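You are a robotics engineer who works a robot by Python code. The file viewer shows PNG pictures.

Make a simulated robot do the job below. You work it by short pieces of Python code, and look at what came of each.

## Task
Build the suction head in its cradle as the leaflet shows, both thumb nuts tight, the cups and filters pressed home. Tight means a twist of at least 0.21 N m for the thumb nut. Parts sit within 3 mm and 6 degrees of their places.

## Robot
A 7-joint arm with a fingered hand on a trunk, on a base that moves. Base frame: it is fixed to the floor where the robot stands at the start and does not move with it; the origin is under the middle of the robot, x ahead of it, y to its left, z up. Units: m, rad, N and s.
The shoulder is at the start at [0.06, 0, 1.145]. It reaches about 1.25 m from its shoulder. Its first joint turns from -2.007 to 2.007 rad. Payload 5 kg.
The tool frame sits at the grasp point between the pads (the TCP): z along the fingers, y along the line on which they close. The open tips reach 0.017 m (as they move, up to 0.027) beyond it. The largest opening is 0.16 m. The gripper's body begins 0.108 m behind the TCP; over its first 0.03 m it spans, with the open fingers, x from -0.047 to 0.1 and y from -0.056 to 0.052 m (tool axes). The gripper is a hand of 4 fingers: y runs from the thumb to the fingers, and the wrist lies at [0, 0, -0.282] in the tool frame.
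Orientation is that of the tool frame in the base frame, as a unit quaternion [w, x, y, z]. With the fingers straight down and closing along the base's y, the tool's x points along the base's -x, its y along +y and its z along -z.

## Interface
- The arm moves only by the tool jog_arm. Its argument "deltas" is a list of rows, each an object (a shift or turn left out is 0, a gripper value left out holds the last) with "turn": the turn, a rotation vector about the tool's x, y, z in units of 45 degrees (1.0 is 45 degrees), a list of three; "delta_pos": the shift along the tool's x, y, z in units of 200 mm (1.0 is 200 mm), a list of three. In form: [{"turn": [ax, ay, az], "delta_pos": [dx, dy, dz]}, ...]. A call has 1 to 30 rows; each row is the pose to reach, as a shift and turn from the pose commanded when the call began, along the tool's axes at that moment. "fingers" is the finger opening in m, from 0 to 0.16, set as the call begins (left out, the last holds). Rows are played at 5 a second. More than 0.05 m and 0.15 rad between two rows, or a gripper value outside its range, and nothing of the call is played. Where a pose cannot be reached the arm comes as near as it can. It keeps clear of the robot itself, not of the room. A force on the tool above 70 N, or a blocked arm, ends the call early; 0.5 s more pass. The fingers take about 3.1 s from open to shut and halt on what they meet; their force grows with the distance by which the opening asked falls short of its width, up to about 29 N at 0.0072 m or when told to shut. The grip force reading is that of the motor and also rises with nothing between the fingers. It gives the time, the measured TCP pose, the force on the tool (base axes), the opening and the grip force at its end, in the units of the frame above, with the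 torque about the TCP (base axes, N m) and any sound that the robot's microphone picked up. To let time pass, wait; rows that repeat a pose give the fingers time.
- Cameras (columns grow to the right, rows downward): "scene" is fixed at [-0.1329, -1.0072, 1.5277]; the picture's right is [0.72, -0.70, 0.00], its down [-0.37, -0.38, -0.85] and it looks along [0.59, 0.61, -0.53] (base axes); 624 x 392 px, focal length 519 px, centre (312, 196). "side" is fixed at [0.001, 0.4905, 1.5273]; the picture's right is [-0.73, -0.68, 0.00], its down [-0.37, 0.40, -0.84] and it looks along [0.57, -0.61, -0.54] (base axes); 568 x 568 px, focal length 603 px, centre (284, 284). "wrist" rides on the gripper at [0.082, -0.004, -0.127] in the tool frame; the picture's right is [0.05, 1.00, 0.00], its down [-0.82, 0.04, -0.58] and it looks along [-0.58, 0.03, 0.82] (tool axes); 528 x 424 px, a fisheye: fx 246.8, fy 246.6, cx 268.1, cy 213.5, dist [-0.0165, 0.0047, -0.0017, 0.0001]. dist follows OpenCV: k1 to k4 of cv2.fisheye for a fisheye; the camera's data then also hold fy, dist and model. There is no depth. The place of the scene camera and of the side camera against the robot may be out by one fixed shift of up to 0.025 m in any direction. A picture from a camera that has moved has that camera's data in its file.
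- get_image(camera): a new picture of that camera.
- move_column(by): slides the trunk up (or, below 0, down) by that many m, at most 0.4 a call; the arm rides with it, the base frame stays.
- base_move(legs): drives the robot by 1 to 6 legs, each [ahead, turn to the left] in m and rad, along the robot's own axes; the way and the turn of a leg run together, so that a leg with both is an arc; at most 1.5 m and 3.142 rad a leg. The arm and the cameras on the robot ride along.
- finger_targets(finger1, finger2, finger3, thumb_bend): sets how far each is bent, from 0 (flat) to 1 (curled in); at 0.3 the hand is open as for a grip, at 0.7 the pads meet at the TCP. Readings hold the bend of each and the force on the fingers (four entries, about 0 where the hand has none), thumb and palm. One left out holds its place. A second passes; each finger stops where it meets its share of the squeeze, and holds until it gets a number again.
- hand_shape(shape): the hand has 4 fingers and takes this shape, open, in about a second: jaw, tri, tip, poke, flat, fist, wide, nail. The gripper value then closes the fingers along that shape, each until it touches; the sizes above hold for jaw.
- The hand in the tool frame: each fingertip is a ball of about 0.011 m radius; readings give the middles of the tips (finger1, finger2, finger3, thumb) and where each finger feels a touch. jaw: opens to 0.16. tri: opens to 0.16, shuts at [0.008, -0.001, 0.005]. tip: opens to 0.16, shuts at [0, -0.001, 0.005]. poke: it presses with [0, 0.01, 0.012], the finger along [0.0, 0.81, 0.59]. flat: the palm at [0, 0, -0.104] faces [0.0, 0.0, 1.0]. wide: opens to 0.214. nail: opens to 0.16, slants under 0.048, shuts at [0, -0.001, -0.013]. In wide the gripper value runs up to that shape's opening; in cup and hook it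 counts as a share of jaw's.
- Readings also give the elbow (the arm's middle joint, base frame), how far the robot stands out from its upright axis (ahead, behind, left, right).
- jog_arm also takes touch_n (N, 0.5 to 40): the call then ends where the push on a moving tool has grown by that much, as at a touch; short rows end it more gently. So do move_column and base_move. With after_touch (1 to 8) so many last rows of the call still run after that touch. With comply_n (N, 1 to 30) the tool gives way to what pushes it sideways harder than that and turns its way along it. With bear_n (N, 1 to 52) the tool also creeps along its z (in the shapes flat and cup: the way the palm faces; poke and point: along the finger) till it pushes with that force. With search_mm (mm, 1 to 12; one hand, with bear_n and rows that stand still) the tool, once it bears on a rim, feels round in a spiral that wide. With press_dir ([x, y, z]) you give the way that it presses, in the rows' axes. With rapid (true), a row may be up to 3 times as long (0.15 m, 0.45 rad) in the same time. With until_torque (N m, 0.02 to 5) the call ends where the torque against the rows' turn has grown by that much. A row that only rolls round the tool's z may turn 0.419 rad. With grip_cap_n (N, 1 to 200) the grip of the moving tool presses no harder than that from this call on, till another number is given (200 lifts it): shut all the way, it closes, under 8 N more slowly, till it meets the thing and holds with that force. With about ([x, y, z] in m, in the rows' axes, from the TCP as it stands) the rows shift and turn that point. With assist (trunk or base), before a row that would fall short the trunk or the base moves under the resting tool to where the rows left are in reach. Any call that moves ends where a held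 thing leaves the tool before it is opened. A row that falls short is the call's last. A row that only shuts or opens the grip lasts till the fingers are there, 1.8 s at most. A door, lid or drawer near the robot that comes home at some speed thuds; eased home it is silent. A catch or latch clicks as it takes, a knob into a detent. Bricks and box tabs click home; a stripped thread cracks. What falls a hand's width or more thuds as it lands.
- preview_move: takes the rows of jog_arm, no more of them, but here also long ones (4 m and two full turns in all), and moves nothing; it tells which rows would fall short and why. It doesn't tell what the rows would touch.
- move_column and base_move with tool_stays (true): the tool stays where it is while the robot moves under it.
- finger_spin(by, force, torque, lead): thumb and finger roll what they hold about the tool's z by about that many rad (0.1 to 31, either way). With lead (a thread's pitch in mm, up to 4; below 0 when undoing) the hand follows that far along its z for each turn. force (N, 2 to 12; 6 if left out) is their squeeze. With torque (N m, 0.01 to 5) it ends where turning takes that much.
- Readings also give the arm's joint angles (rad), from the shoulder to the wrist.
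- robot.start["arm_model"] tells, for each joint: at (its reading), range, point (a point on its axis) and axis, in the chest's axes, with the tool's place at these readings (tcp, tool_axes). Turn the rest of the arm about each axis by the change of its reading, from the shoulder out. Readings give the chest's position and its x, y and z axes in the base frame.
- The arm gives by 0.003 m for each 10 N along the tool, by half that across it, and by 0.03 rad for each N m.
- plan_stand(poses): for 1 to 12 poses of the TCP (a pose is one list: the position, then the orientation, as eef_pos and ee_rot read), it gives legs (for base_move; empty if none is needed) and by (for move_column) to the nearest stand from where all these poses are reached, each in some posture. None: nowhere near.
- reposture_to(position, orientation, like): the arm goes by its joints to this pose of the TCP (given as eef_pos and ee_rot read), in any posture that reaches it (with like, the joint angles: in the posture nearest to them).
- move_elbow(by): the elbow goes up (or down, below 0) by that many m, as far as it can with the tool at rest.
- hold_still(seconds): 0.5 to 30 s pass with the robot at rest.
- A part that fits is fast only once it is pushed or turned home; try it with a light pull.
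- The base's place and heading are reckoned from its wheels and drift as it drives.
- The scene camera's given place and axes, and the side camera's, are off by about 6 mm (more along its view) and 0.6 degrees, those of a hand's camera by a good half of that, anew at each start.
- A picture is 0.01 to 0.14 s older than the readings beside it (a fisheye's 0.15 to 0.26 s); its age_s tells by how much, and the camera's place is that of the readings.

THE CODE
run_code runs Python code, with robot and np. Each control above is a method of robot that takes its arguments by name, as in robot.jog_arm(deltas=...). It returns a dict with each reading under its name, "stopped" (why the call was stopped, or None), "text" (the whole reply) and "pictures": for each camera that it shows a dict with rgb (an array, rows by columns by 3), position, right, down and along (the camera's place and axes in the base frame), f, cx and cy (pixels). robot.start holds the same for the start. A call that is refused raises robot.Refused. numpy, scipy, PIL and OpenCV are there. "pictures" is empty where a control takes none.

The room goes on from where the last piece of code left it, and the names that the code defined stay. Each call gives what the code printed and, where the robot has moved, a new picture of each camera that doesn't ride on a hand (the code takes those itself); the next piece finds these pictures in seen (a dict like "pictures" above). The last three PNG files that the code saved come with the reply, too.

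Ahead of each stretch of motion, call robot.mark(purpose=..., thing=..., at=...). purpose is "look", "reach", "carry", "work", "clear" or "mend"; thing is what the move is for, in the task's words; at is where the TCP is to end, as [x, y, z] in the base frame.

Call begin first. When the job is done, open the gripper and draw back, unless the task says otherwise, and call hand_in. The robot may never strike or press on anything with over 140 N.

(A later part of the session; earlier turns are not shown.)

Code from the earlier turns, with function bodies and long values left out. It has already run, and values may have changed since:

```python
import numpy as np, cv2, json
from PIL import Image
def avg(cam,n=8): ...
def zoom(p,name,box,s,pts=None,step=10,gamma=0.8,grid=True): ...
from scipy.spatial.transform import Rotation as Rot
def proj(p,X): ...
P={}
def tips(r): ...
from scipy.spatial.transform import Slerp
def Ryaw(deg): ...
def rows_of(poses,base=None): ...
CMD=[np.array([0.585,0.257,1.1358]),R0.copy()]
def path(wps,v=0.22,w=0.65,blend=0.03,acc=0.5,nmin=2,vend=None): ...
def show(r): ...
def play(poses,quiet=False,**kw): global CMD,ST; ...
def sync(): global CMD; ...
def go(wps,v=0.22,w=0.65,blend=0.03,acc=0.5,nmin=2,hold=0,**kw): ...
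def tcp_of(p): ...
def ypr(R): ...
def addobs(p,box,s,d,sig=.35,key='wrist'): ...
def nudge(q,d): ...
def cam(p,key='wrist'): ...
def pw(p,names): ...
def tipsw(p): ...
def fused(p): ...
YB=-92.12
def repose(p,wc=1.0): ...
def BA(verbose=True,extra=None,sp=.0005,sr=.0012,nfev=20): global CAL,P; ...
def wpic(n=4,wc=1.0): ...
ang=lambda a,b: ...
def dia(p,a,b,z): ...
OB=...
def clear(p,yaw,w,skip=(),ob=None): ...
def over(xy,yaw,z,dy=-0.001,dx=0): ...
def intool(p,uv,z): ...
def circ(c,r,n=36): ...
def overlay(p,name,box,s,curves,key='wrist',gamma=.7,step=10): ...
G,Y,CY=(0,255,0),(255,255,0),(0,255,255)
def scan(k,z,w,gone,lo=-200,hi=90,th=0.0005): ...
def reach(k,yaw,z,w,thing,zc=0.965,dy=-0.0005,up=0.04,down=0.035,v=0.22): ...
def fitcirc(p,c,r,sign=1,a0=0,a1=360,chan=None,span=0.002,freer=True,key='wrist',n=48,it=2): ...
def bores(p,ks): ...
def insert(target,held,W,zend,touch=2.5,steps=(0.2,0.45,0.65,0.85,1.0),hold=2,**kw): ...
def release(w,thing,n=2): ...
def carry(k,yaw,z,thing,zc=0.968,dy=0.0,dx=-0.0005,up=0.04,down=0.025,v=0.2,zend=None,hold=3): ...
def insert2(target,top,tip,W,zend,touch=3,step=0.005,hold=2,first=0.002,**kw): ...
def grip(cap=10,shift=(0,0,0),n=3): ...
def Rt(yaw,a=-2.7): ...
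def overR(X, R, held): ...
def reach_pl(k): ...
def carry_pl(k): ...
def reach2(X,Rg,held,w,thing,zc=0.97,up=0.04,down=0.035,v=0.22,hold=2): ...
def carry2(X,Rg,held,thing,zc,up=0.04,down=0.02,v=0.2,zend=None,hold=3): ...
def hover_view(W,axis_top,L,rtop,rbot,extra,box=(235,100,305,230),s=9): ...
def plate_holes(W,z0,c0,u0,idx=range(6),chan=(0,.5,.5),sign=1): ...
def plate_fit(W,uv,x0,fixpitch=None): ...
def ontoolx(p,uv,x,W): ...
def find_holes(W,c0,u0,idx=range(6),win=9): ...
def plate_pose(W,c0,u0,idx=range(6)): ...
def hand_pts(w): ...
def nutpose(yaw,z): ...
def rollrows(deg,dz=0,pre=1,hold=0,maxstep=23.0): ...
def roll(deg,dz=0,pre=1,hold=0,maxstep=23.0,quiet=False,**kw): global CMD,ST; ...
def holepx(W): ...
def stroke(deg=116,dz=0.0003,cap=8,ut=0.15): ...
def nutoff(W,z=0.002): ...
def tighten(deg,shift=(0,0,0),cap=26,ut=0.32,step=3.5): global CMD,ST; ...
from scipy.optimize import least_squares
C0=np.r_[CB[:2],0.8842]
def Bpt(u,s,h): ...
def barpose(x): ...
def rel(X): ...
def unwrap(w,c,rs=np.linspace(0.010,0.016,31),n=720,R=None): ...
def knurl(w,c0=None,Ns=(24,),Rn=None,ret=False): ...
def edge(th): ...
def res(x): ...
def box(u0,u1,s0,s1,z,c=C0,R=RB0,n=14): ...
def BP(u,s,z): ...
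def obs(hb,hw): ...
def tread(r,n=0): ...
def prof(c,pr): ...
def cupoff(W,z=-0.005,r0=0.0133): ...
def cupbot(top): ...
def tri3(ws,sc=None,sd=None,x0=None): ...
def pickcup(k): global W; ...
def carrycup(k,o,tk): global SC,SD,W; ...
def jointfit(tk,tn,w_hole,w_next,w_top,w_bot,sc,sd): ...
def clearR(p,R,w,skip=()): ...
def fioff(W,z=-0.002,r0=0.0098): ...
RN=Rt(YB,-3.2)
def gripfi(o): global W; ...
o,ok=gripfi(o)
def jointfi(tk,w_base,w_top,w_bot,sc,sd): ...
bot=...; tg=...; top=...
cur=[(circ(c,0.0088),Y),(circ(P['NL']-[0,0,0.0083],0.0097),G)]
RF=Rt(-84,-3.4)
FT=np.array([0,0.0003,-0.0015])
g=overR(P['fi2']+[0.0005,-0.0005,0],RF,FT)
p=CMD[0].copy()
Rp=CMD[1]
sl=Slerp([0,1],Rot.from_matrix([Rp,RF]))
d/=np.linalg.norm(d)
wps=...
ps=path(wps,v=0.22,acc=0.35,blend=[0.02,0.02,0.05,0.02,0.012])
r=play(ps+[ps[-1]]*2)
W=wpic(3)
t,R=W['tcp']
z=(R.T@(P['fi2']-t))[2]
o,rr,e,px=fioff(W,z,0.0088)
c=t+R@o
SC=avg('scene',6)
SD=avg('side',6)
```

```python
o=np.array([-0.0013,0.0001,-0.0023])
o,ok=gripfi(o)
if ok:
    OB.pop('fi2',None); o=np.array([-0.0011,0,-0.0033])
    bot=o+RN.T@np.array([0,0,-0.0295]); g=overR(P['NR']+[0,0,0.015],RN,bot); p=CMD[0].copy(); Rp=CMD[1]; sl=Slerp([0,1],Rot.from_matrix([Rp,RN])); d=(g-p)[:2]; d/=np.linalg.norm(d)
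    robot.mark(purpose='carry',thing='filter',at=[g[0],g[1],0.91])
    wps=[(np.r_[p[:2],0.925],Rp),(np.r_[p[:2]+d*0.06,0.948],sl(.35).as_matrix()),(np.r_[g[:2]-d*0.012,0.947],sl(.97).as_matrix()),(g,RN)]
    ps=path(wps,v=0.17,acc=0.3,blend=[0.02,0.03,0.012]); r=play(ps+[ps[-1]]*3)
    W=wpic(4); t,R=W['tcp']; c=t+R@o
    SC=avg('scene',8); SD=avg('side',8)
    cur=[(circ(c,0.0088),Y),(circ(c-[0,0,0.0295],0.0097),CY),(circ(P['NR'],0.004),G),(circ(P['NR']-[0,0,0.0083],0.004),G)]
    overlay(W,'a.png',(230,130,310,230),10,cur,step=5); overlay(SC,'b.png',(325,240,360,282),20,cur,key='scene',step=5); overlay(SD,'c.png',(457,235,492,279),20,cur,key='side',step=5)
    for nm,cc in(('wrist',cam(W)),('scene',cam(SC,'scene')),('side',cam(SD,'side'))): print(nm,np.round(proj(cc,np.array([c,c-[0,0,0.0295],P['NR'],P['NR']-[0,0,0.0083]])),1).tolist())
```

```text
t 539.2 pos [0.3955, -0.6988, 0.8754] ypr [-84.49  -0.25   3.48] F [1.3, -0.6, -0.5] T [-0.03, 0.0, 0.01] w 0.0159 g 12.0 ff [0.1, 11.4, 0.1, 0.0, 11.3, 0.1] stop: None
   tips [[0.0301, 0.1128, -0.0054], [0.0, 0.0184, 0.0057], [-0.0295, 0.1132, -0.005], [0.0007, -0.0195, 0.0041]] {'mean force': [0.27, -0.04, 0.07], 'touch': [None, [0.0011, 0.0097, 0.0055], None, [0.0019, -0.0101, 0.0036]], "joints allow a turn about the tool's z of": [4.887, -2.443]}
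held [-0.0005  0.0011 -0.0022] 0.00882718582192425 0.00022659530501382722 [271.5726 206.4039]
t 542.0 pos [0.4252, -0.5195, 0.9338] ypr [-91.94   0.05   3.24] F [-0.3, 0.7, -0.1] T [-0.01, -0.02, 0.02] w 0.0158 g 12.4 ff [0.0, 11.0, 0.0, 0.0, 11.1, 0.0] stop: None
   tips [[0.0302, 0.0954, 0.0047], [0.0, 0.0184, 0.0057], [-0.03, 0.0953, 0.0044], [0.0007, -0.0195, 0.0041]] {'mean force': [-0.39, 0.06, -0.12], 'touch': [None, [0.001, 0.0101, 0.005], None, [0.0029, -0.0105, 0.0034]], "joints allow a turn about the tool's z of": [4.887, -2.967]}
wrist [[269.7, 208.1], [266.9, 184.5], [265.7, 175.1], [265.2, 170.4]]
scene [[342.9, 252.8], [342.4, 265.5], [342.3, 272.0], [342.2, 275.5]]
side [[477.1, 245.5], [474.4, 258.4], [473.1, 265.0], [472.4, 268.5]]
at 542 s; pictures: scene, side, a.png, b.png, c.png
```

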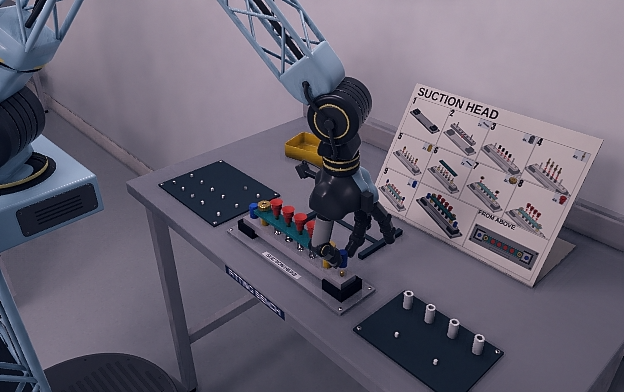

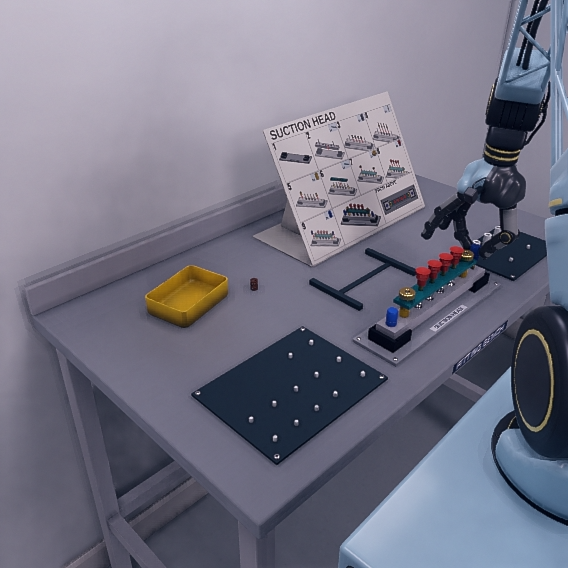

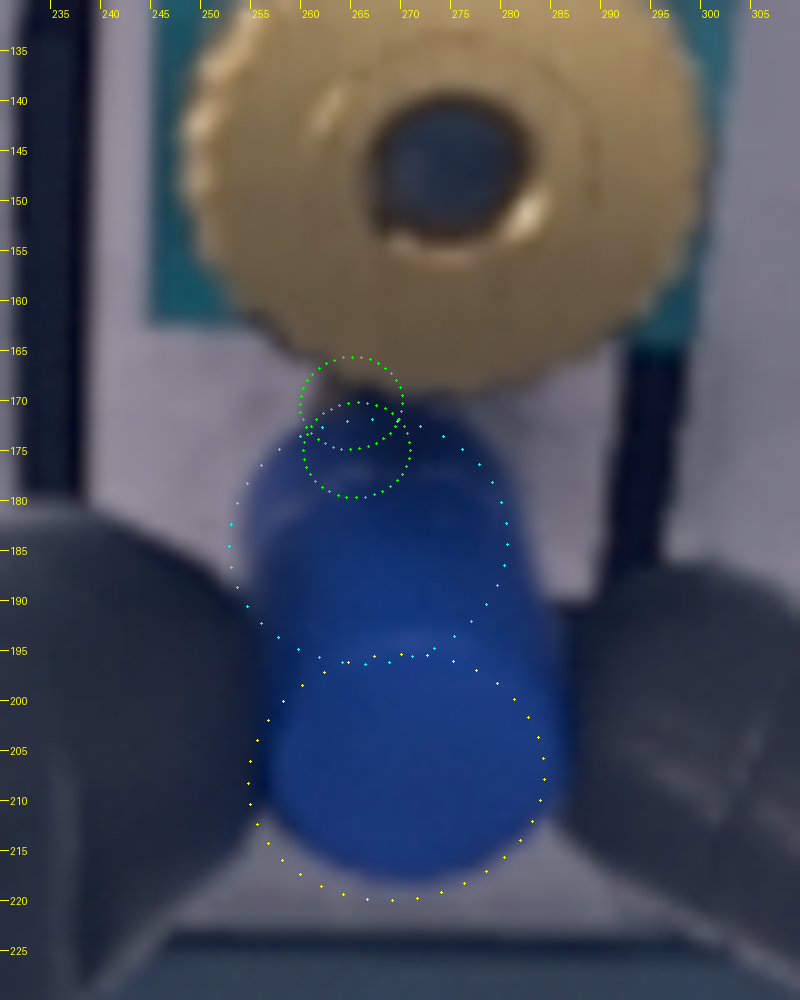

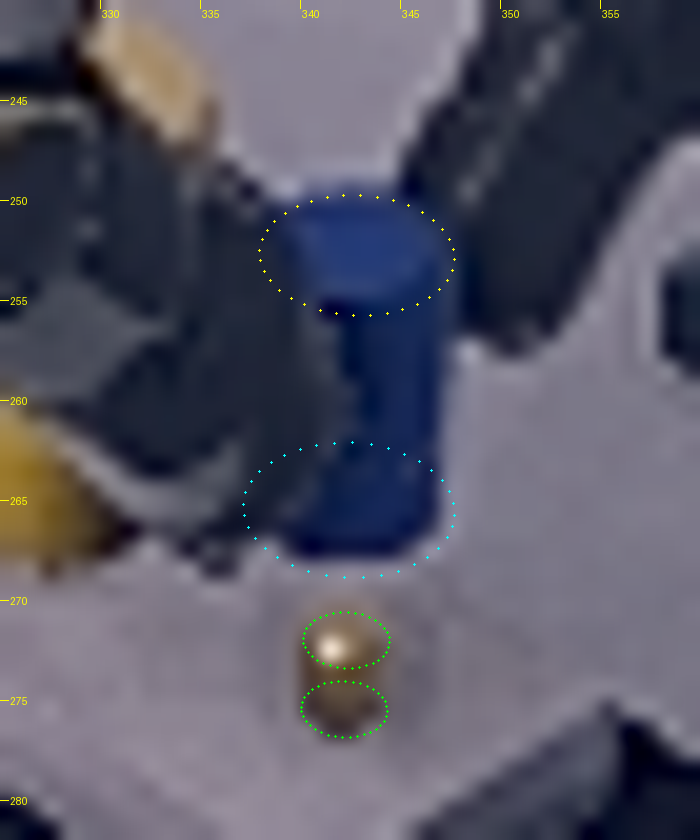

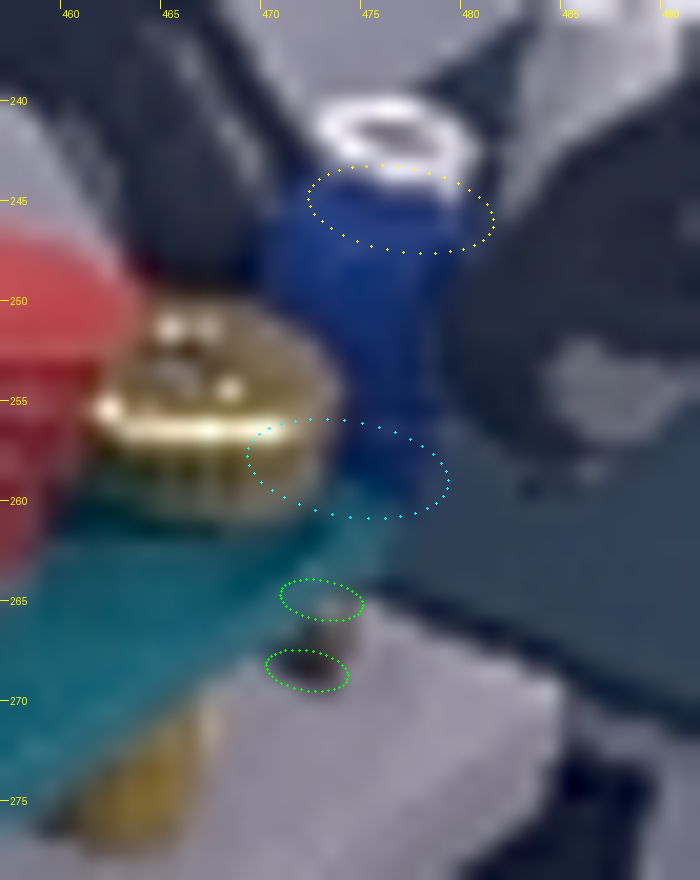

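```python
t,R=W['tcp']; cw=cam(W); cs=cam(SC,'scene'); cd=cam(SD,'side'); dn=P['SR']-P['NR']
def rs(x):
    d,a,b,s=x[:3],x[3:6],x[6:9],x[9:12]
    out=[(proj(cw,s+dn-d)[0]-(274.7,146.3))*1.5,(proj(cw,a-d)[0]-(271.4,206))*1.5,(proj(cw,b-d)[0]-(268.4,182.8))*1.5,[(proj(cw,s-d-[0,0,0.0083])[0][0]-266)*0.7]]
    out+=[proj(cs,X)[0]-u for X,u in zip((a,b,s),[(342.8,252.2),(341.9,264.9),(342.2,272)])]+[(proj(cd,a)[0]-(476,245.3))*0.6,proj(cd,s)[0]-(473.1,265)]
    out+=[d/0.003,(s-P['NR'])/0.002,[(np.linalg.norm(a-b)-0.0295)/0.001]]
    return np.concatenate(out)
f=least_squares(rs,np.r_[0,0,0,t+[0,0,.002],t-[0,0,.028],P['NR']],x_scale=0.001); x=f.x; d,a,b,s=x[:3],x[3:6],x[6:9],x[9:12]
print('d',d,'axis',a-b,'bot-nipple',b-s,'nipple',s,np.round(f.fun,1))
tg,top,bot=s-d,R.T@(a-d-t),R.T@(b-d-t); print(top,bot)
if np.linalg.norm((b-s)[:2])<0.006 and np.linalg.norm((a-b)[:2])<0.002:
    r=insert2(tg,top,bot,W,zend=0.906,touch=6,step=0.003,hold=2,first=0.001)
    print('heard',r.get('heard'))
    W=wpic(3); t,R=W['tcp']; c=t+R@top; print(c,t+R@bot)
    SC=avg('scene',8); SD=avg('side',8)
    cur=[(circ(c,0.0088),Y),(circ(P['NR']-[0,0,0.0083],0.0097),G)]
    overlay(W,'a.png',(230,130,310,230),8,cur,step=5); overlay(SC,'b.png',(325,246,360,288),16,cur,key='scene',step=5); overlay(SD,'c.png',(457,240,492,284),16,cur,key='side',step=5)
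```

```text
d [-0.0002  0.0007  0.0002] axis [0.     0.     0.0295] bot-nipple [0.0006 0.0023 0.015 ] nipple [ 0.4248 -0.5213  0.8926] [ 0.  -0.1  0.1  0.1 -0.  -0.  -0.2 -0.4  0.   0.1  0.   0.3 -0.   0.1  0.3 -0.  -0.1 -0.1  0.2  0.1  0.1 -0.1  0.1 -0. ]
[ 0.0001  0.001  -0.0028] [ 0.     -0.0007  0.0267]
corr mm [-0.65 -2.35] tilt deg [ 0.05 -0.03  0.  ] dz 0.0281
t 545.0 pos [0.4252, -0.5219, 0.9092] ypr [-91.94   0.05   3.24] F [-0.1, 1.1, 2.1] T [-0.01, 0.03, 0.02] w 0.0162 g 12.0 ff [0.0, 11.6, 0.1, 0.1, 11.7, 0.0] stop: stopped in row 12: the force on the tool changed by as much as was asked; the commanded pose now lies on the row's line, as far along as the tool got
   tips [[0.0302, 0.0954, 0.0047], [0.0, 0.0184, 0.0057], [-0.03, 0.0953, 0.0044], [0.0007, -0.0195, 0.0041]] {'touch': [None, [0.0016, 0.0101, 0.0051], None, [0.0021, -0.0101, 0.0042]], "joints allow a turn about the tool's z of": [4.887, -2.967], 'heard': 'snap', 'stopped in row 12': "the force on the tool changed by as much as was asked; the commanded pose now lies on the row's line, as far along as the tool got"}
heard snap
[ 0.4251 -0.5216  0.9124] [ 0.4251 -0.5216  0.8829]
at 545 s; pictures: scene, side, a.png, b.png, c.png
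```

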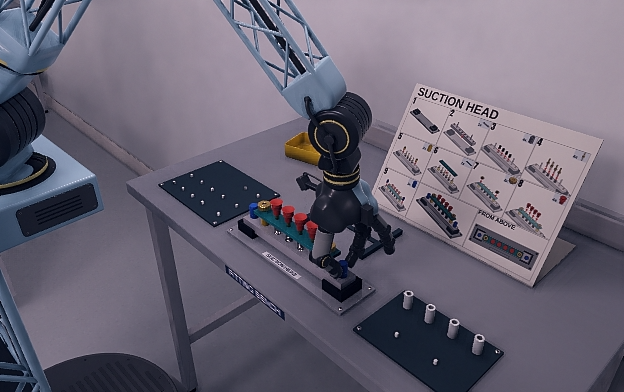

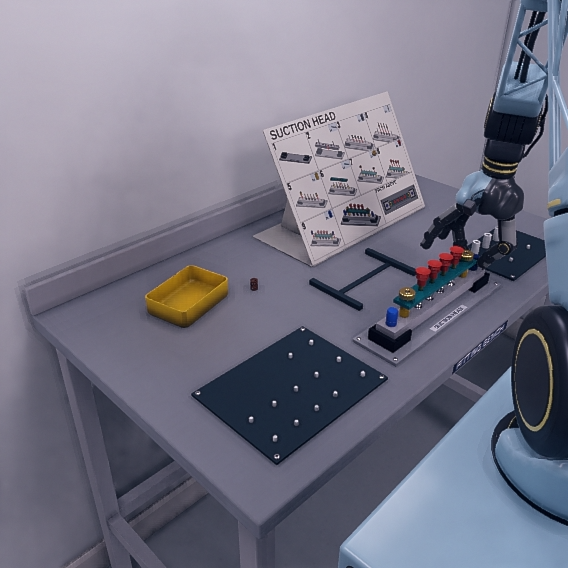

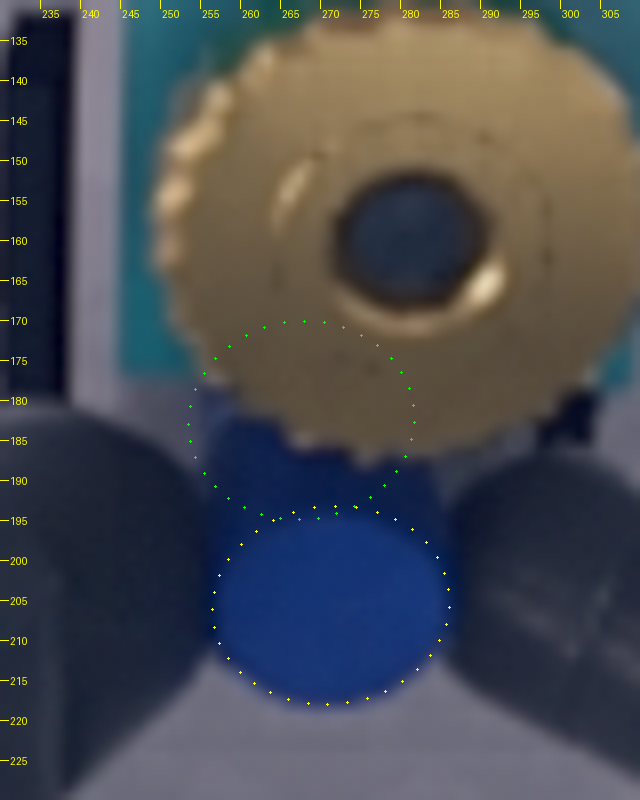

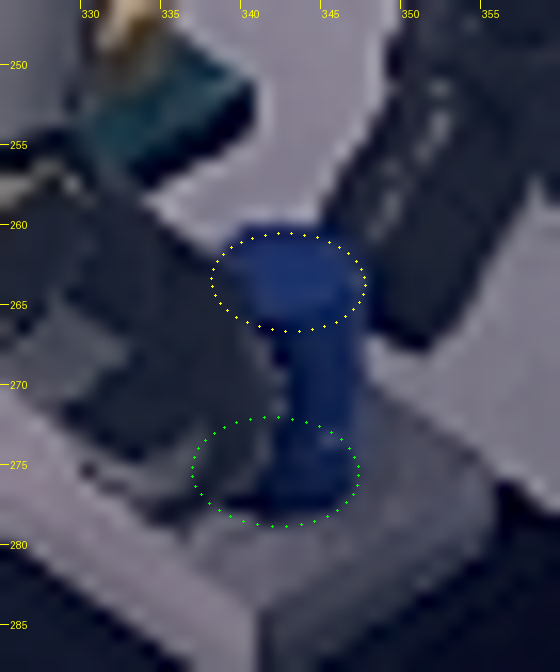

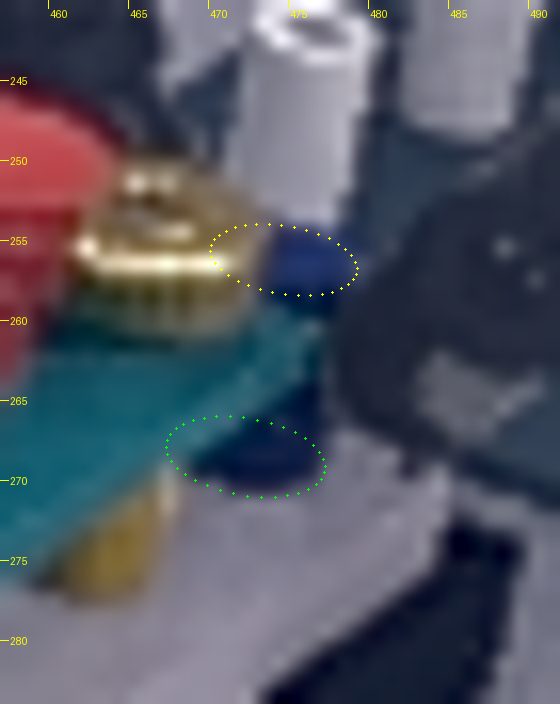

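```python
p=CMD[0].copy(); Rp=CMD[1]; e=p+[-0.01,0.02,0.19]
robot.mark(purpose='clear',thing='filter',at=e.tolist())
ps=[(p,Rp)]*3+path([(p+[0,0,0.08],Rp),(e,Ryaw(YB))],v=0.18,acc=0.3,blend=0.03)
r=play(ps+[ps[-1]],fingers=0.08)
W=wpic(4); SC=avg('scene',8); SD=avg('side',8)
Image.fromarray(W['rgb']).resize((1056,848),Image.BICUBIC).save('a.png')
zoom(SC,'b.png',(225,185,380,315),7,gamma=0.7); zoom(SD,'c.png',(350,230,505,365),7,gamma=0.7)
```

```text
t 549.4 pos [0.4149, -0.5021, 1.1007] ypr [-91.94  -0.24  -0.08] F [0.3, -0.1, 0.3] T [0.04, 0.03, -0.02] w 0.0792 g 0.1 ff [0.1, 0.0, 0.0, 0.0, 0.0, 0.0] stop: None
   tips [[0.0296, 0.1258, -0.0151], [-0.0001, 0.0506, 0.0063], [-0.0301, 0.1249, -0.0149], [-0.0001, -0.0514, 0.0045]] {"joints allow a turn about the tool's z of": [4.887, -2.793]}
at 549 s; pictures: scene, side, a.png, b.png, c.png
```

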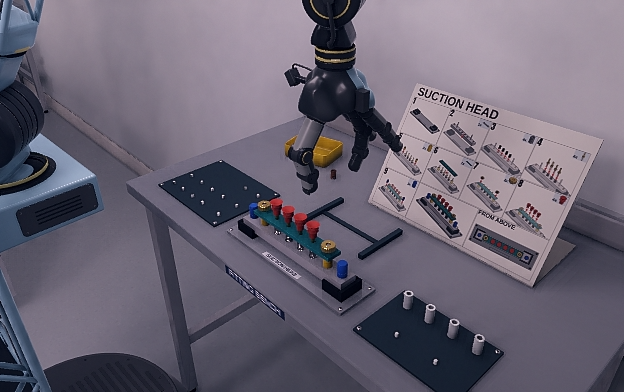

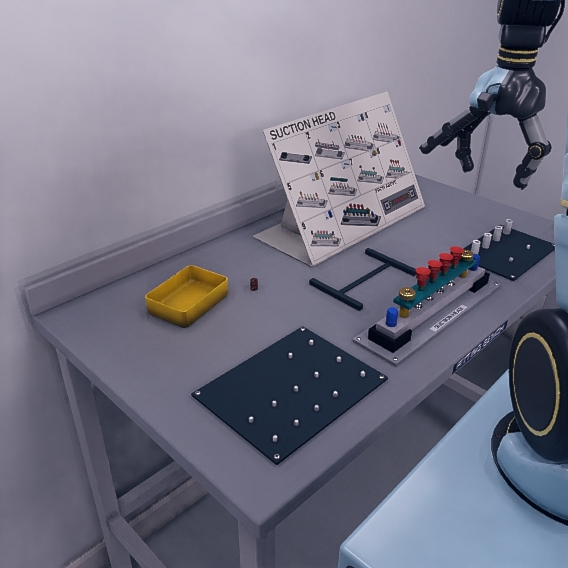

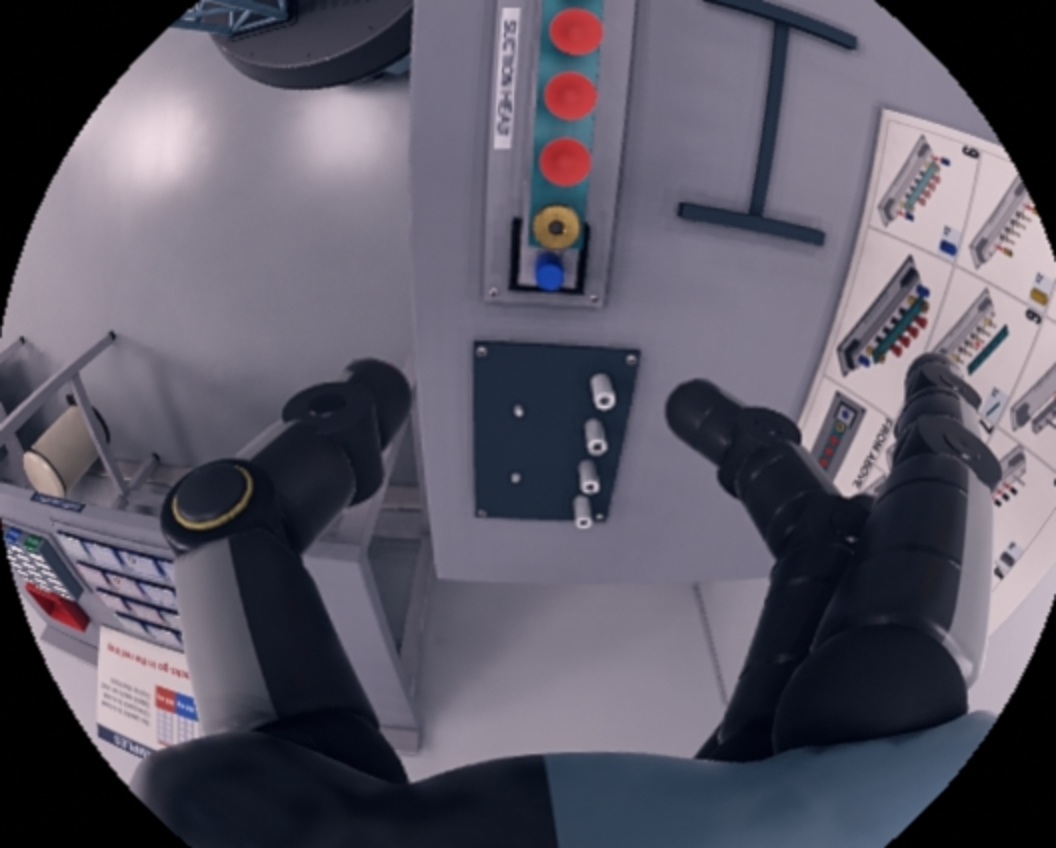

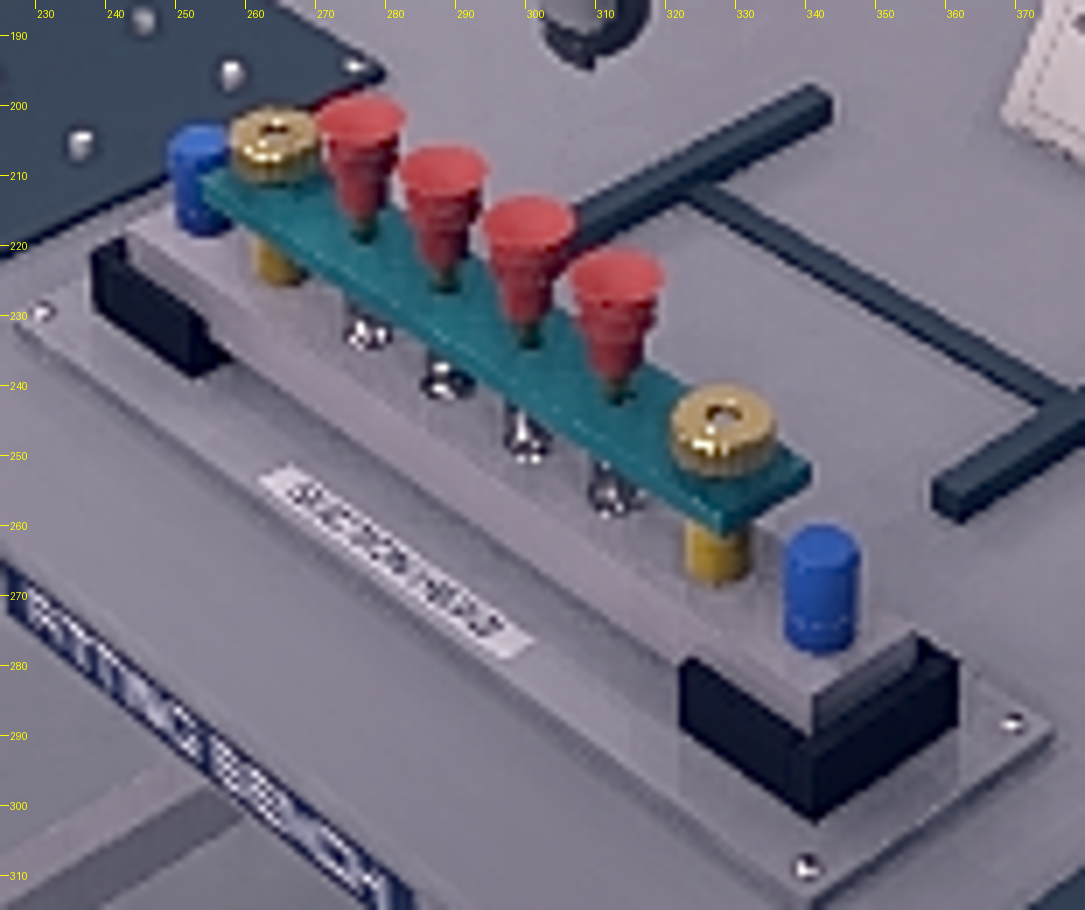

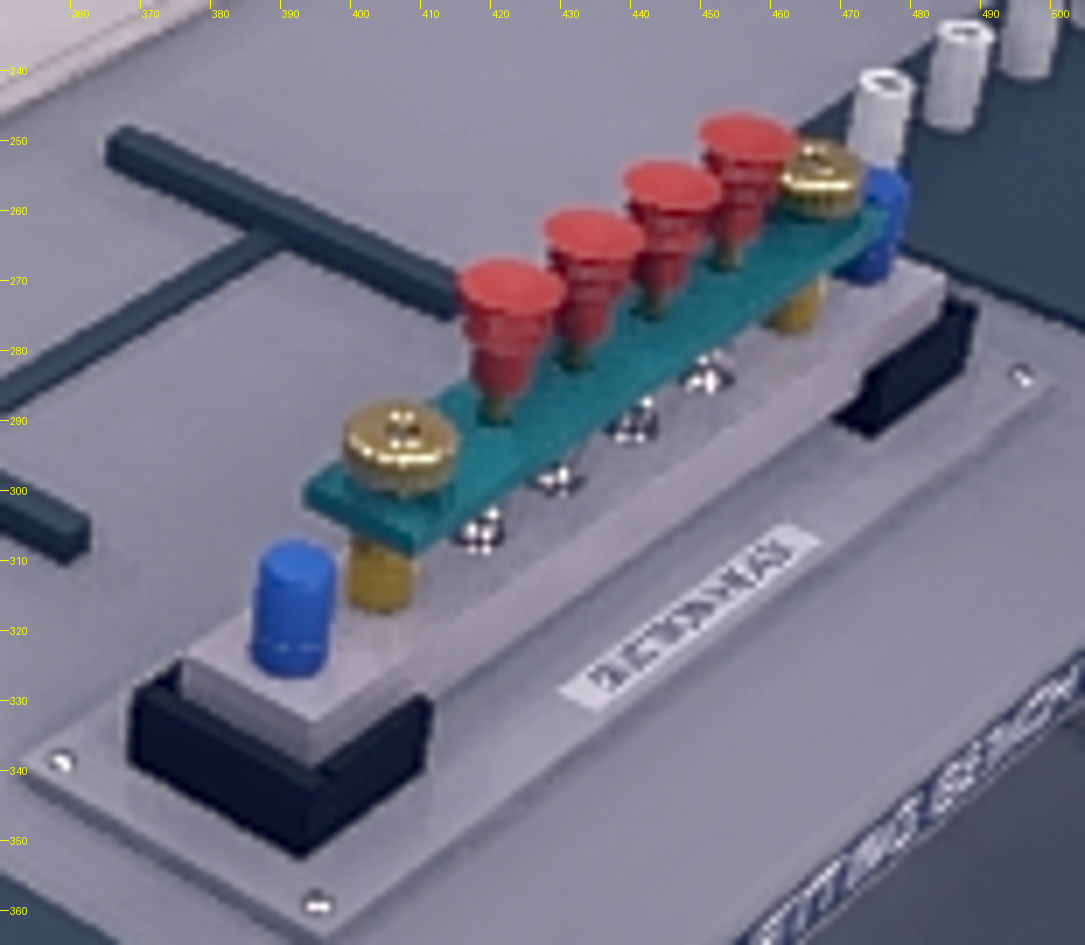

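```python
cs=cam(SC,'scene'); cd=cam(SD,'side')
def t2(a,b):
    f=least_squares(lambda X:np.r_[proj(cs,X)[0]-a,proj(cd,X)[0]-b],C0.copy()); return np.round(rel(f.x)*1000,1),np.round(np.abs(f.fun).max(),2)
for n,a,b in [('cup1',(276.6,202),(422.9,270.7)),('cup2',(288.4,209.2),(434.8,263.4)),('cup3',(300.6,216.7),(445.8,256.4)),('cup4',(313,224.7),(456.6,249.4)),('nutL',(264.3,204.3),(407.2,291.8)),('nutR',(328.3,244.6),(466.3,253.8)),('fiL',(253.6,205.1),(392.4,310)),('fiR',(342.5,263),(475.2,256.2)),('barL',(243,218.8),(394.3,332.8)),('barR',(341,284.3),(485,269.3))]: print(n,t2(a,b))
s0=robot.start['pictures']
Image.fromarray(np.vstack([s0['scene']['rgb'],SC['rgb'].astype(np.uint8)])).resize((936,1176)).save('a.png')
Image.fromarray(np.hstack([s0['side']['rgb'],SD['rgb'].astype(np.uint8)])).save('b.png')
```

```text
cup1 (array([ 1.1, 52.9, 75.1]), np.float64(0.09))
cup2 (array([ 0.9, 16.3, 75.1]), np.float64(0.0))
cup3 (array([  1.1, -19.7,  74.9]), np.float64(0.01))
cup4 (array([  0.6, -55.7,  75.1]), np.float64(0.23))
nutL (array([ 1. , 94.8, 50.1]), np.float64(0.06))
nutR (array([  0.6, -96.7,  50. ]), np.float64(0.17))
fiL (array([  1.1, 133.6,  30.2]), np.float64(0.17))
fiR (array([  -0.2, -135. ,   29.4]), np.float64(0.18))
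barL (array([-18.3, 147.9,  -1.9]), np.float64(0.77))
barR (array([ -19. , -150.9,    0. ]), np.float64(0.01))
at 549 s; pictures: a.png, b.png
```

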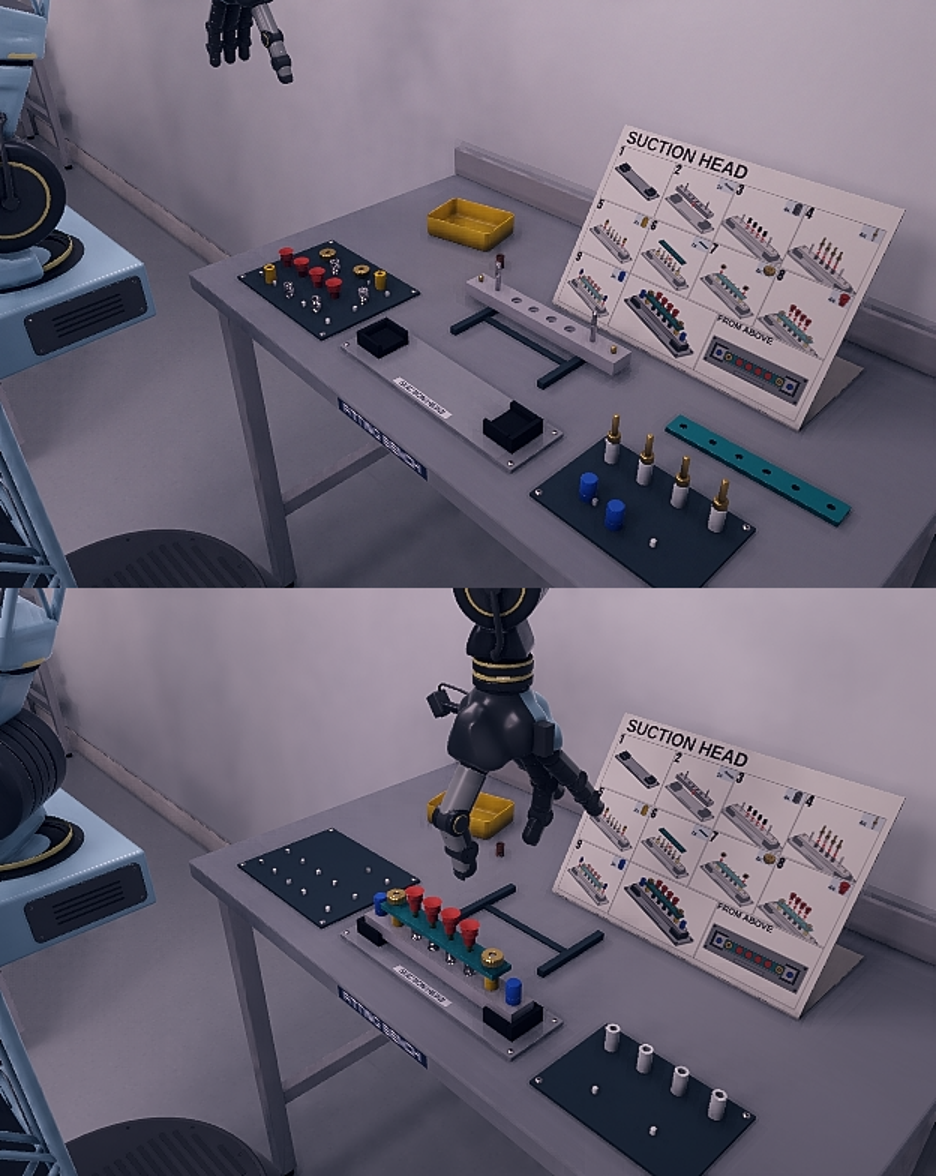

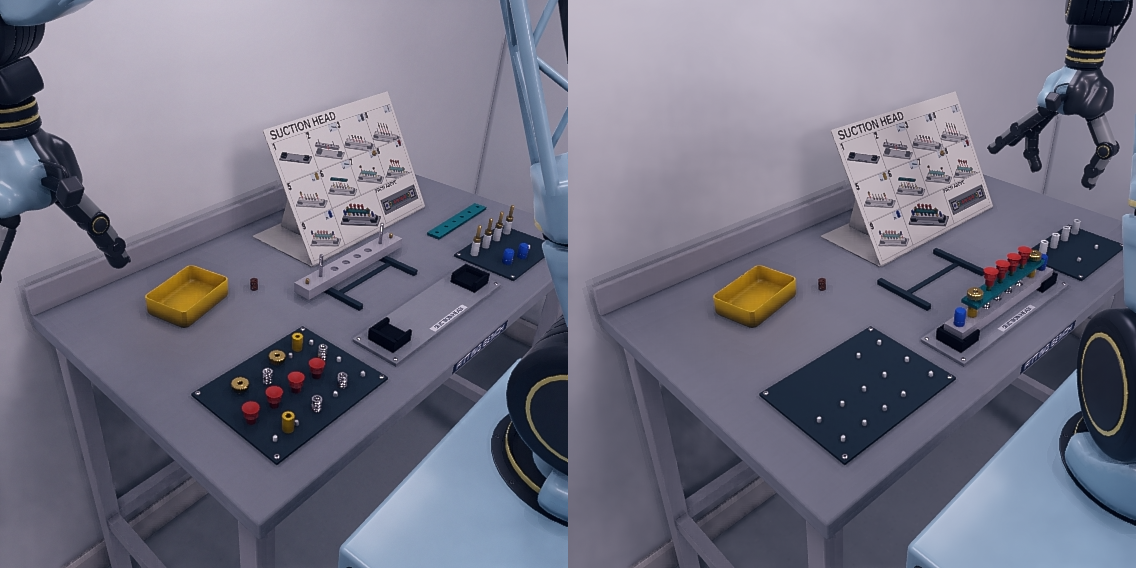

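Request:
hand_in()

```text
Handed in.
```

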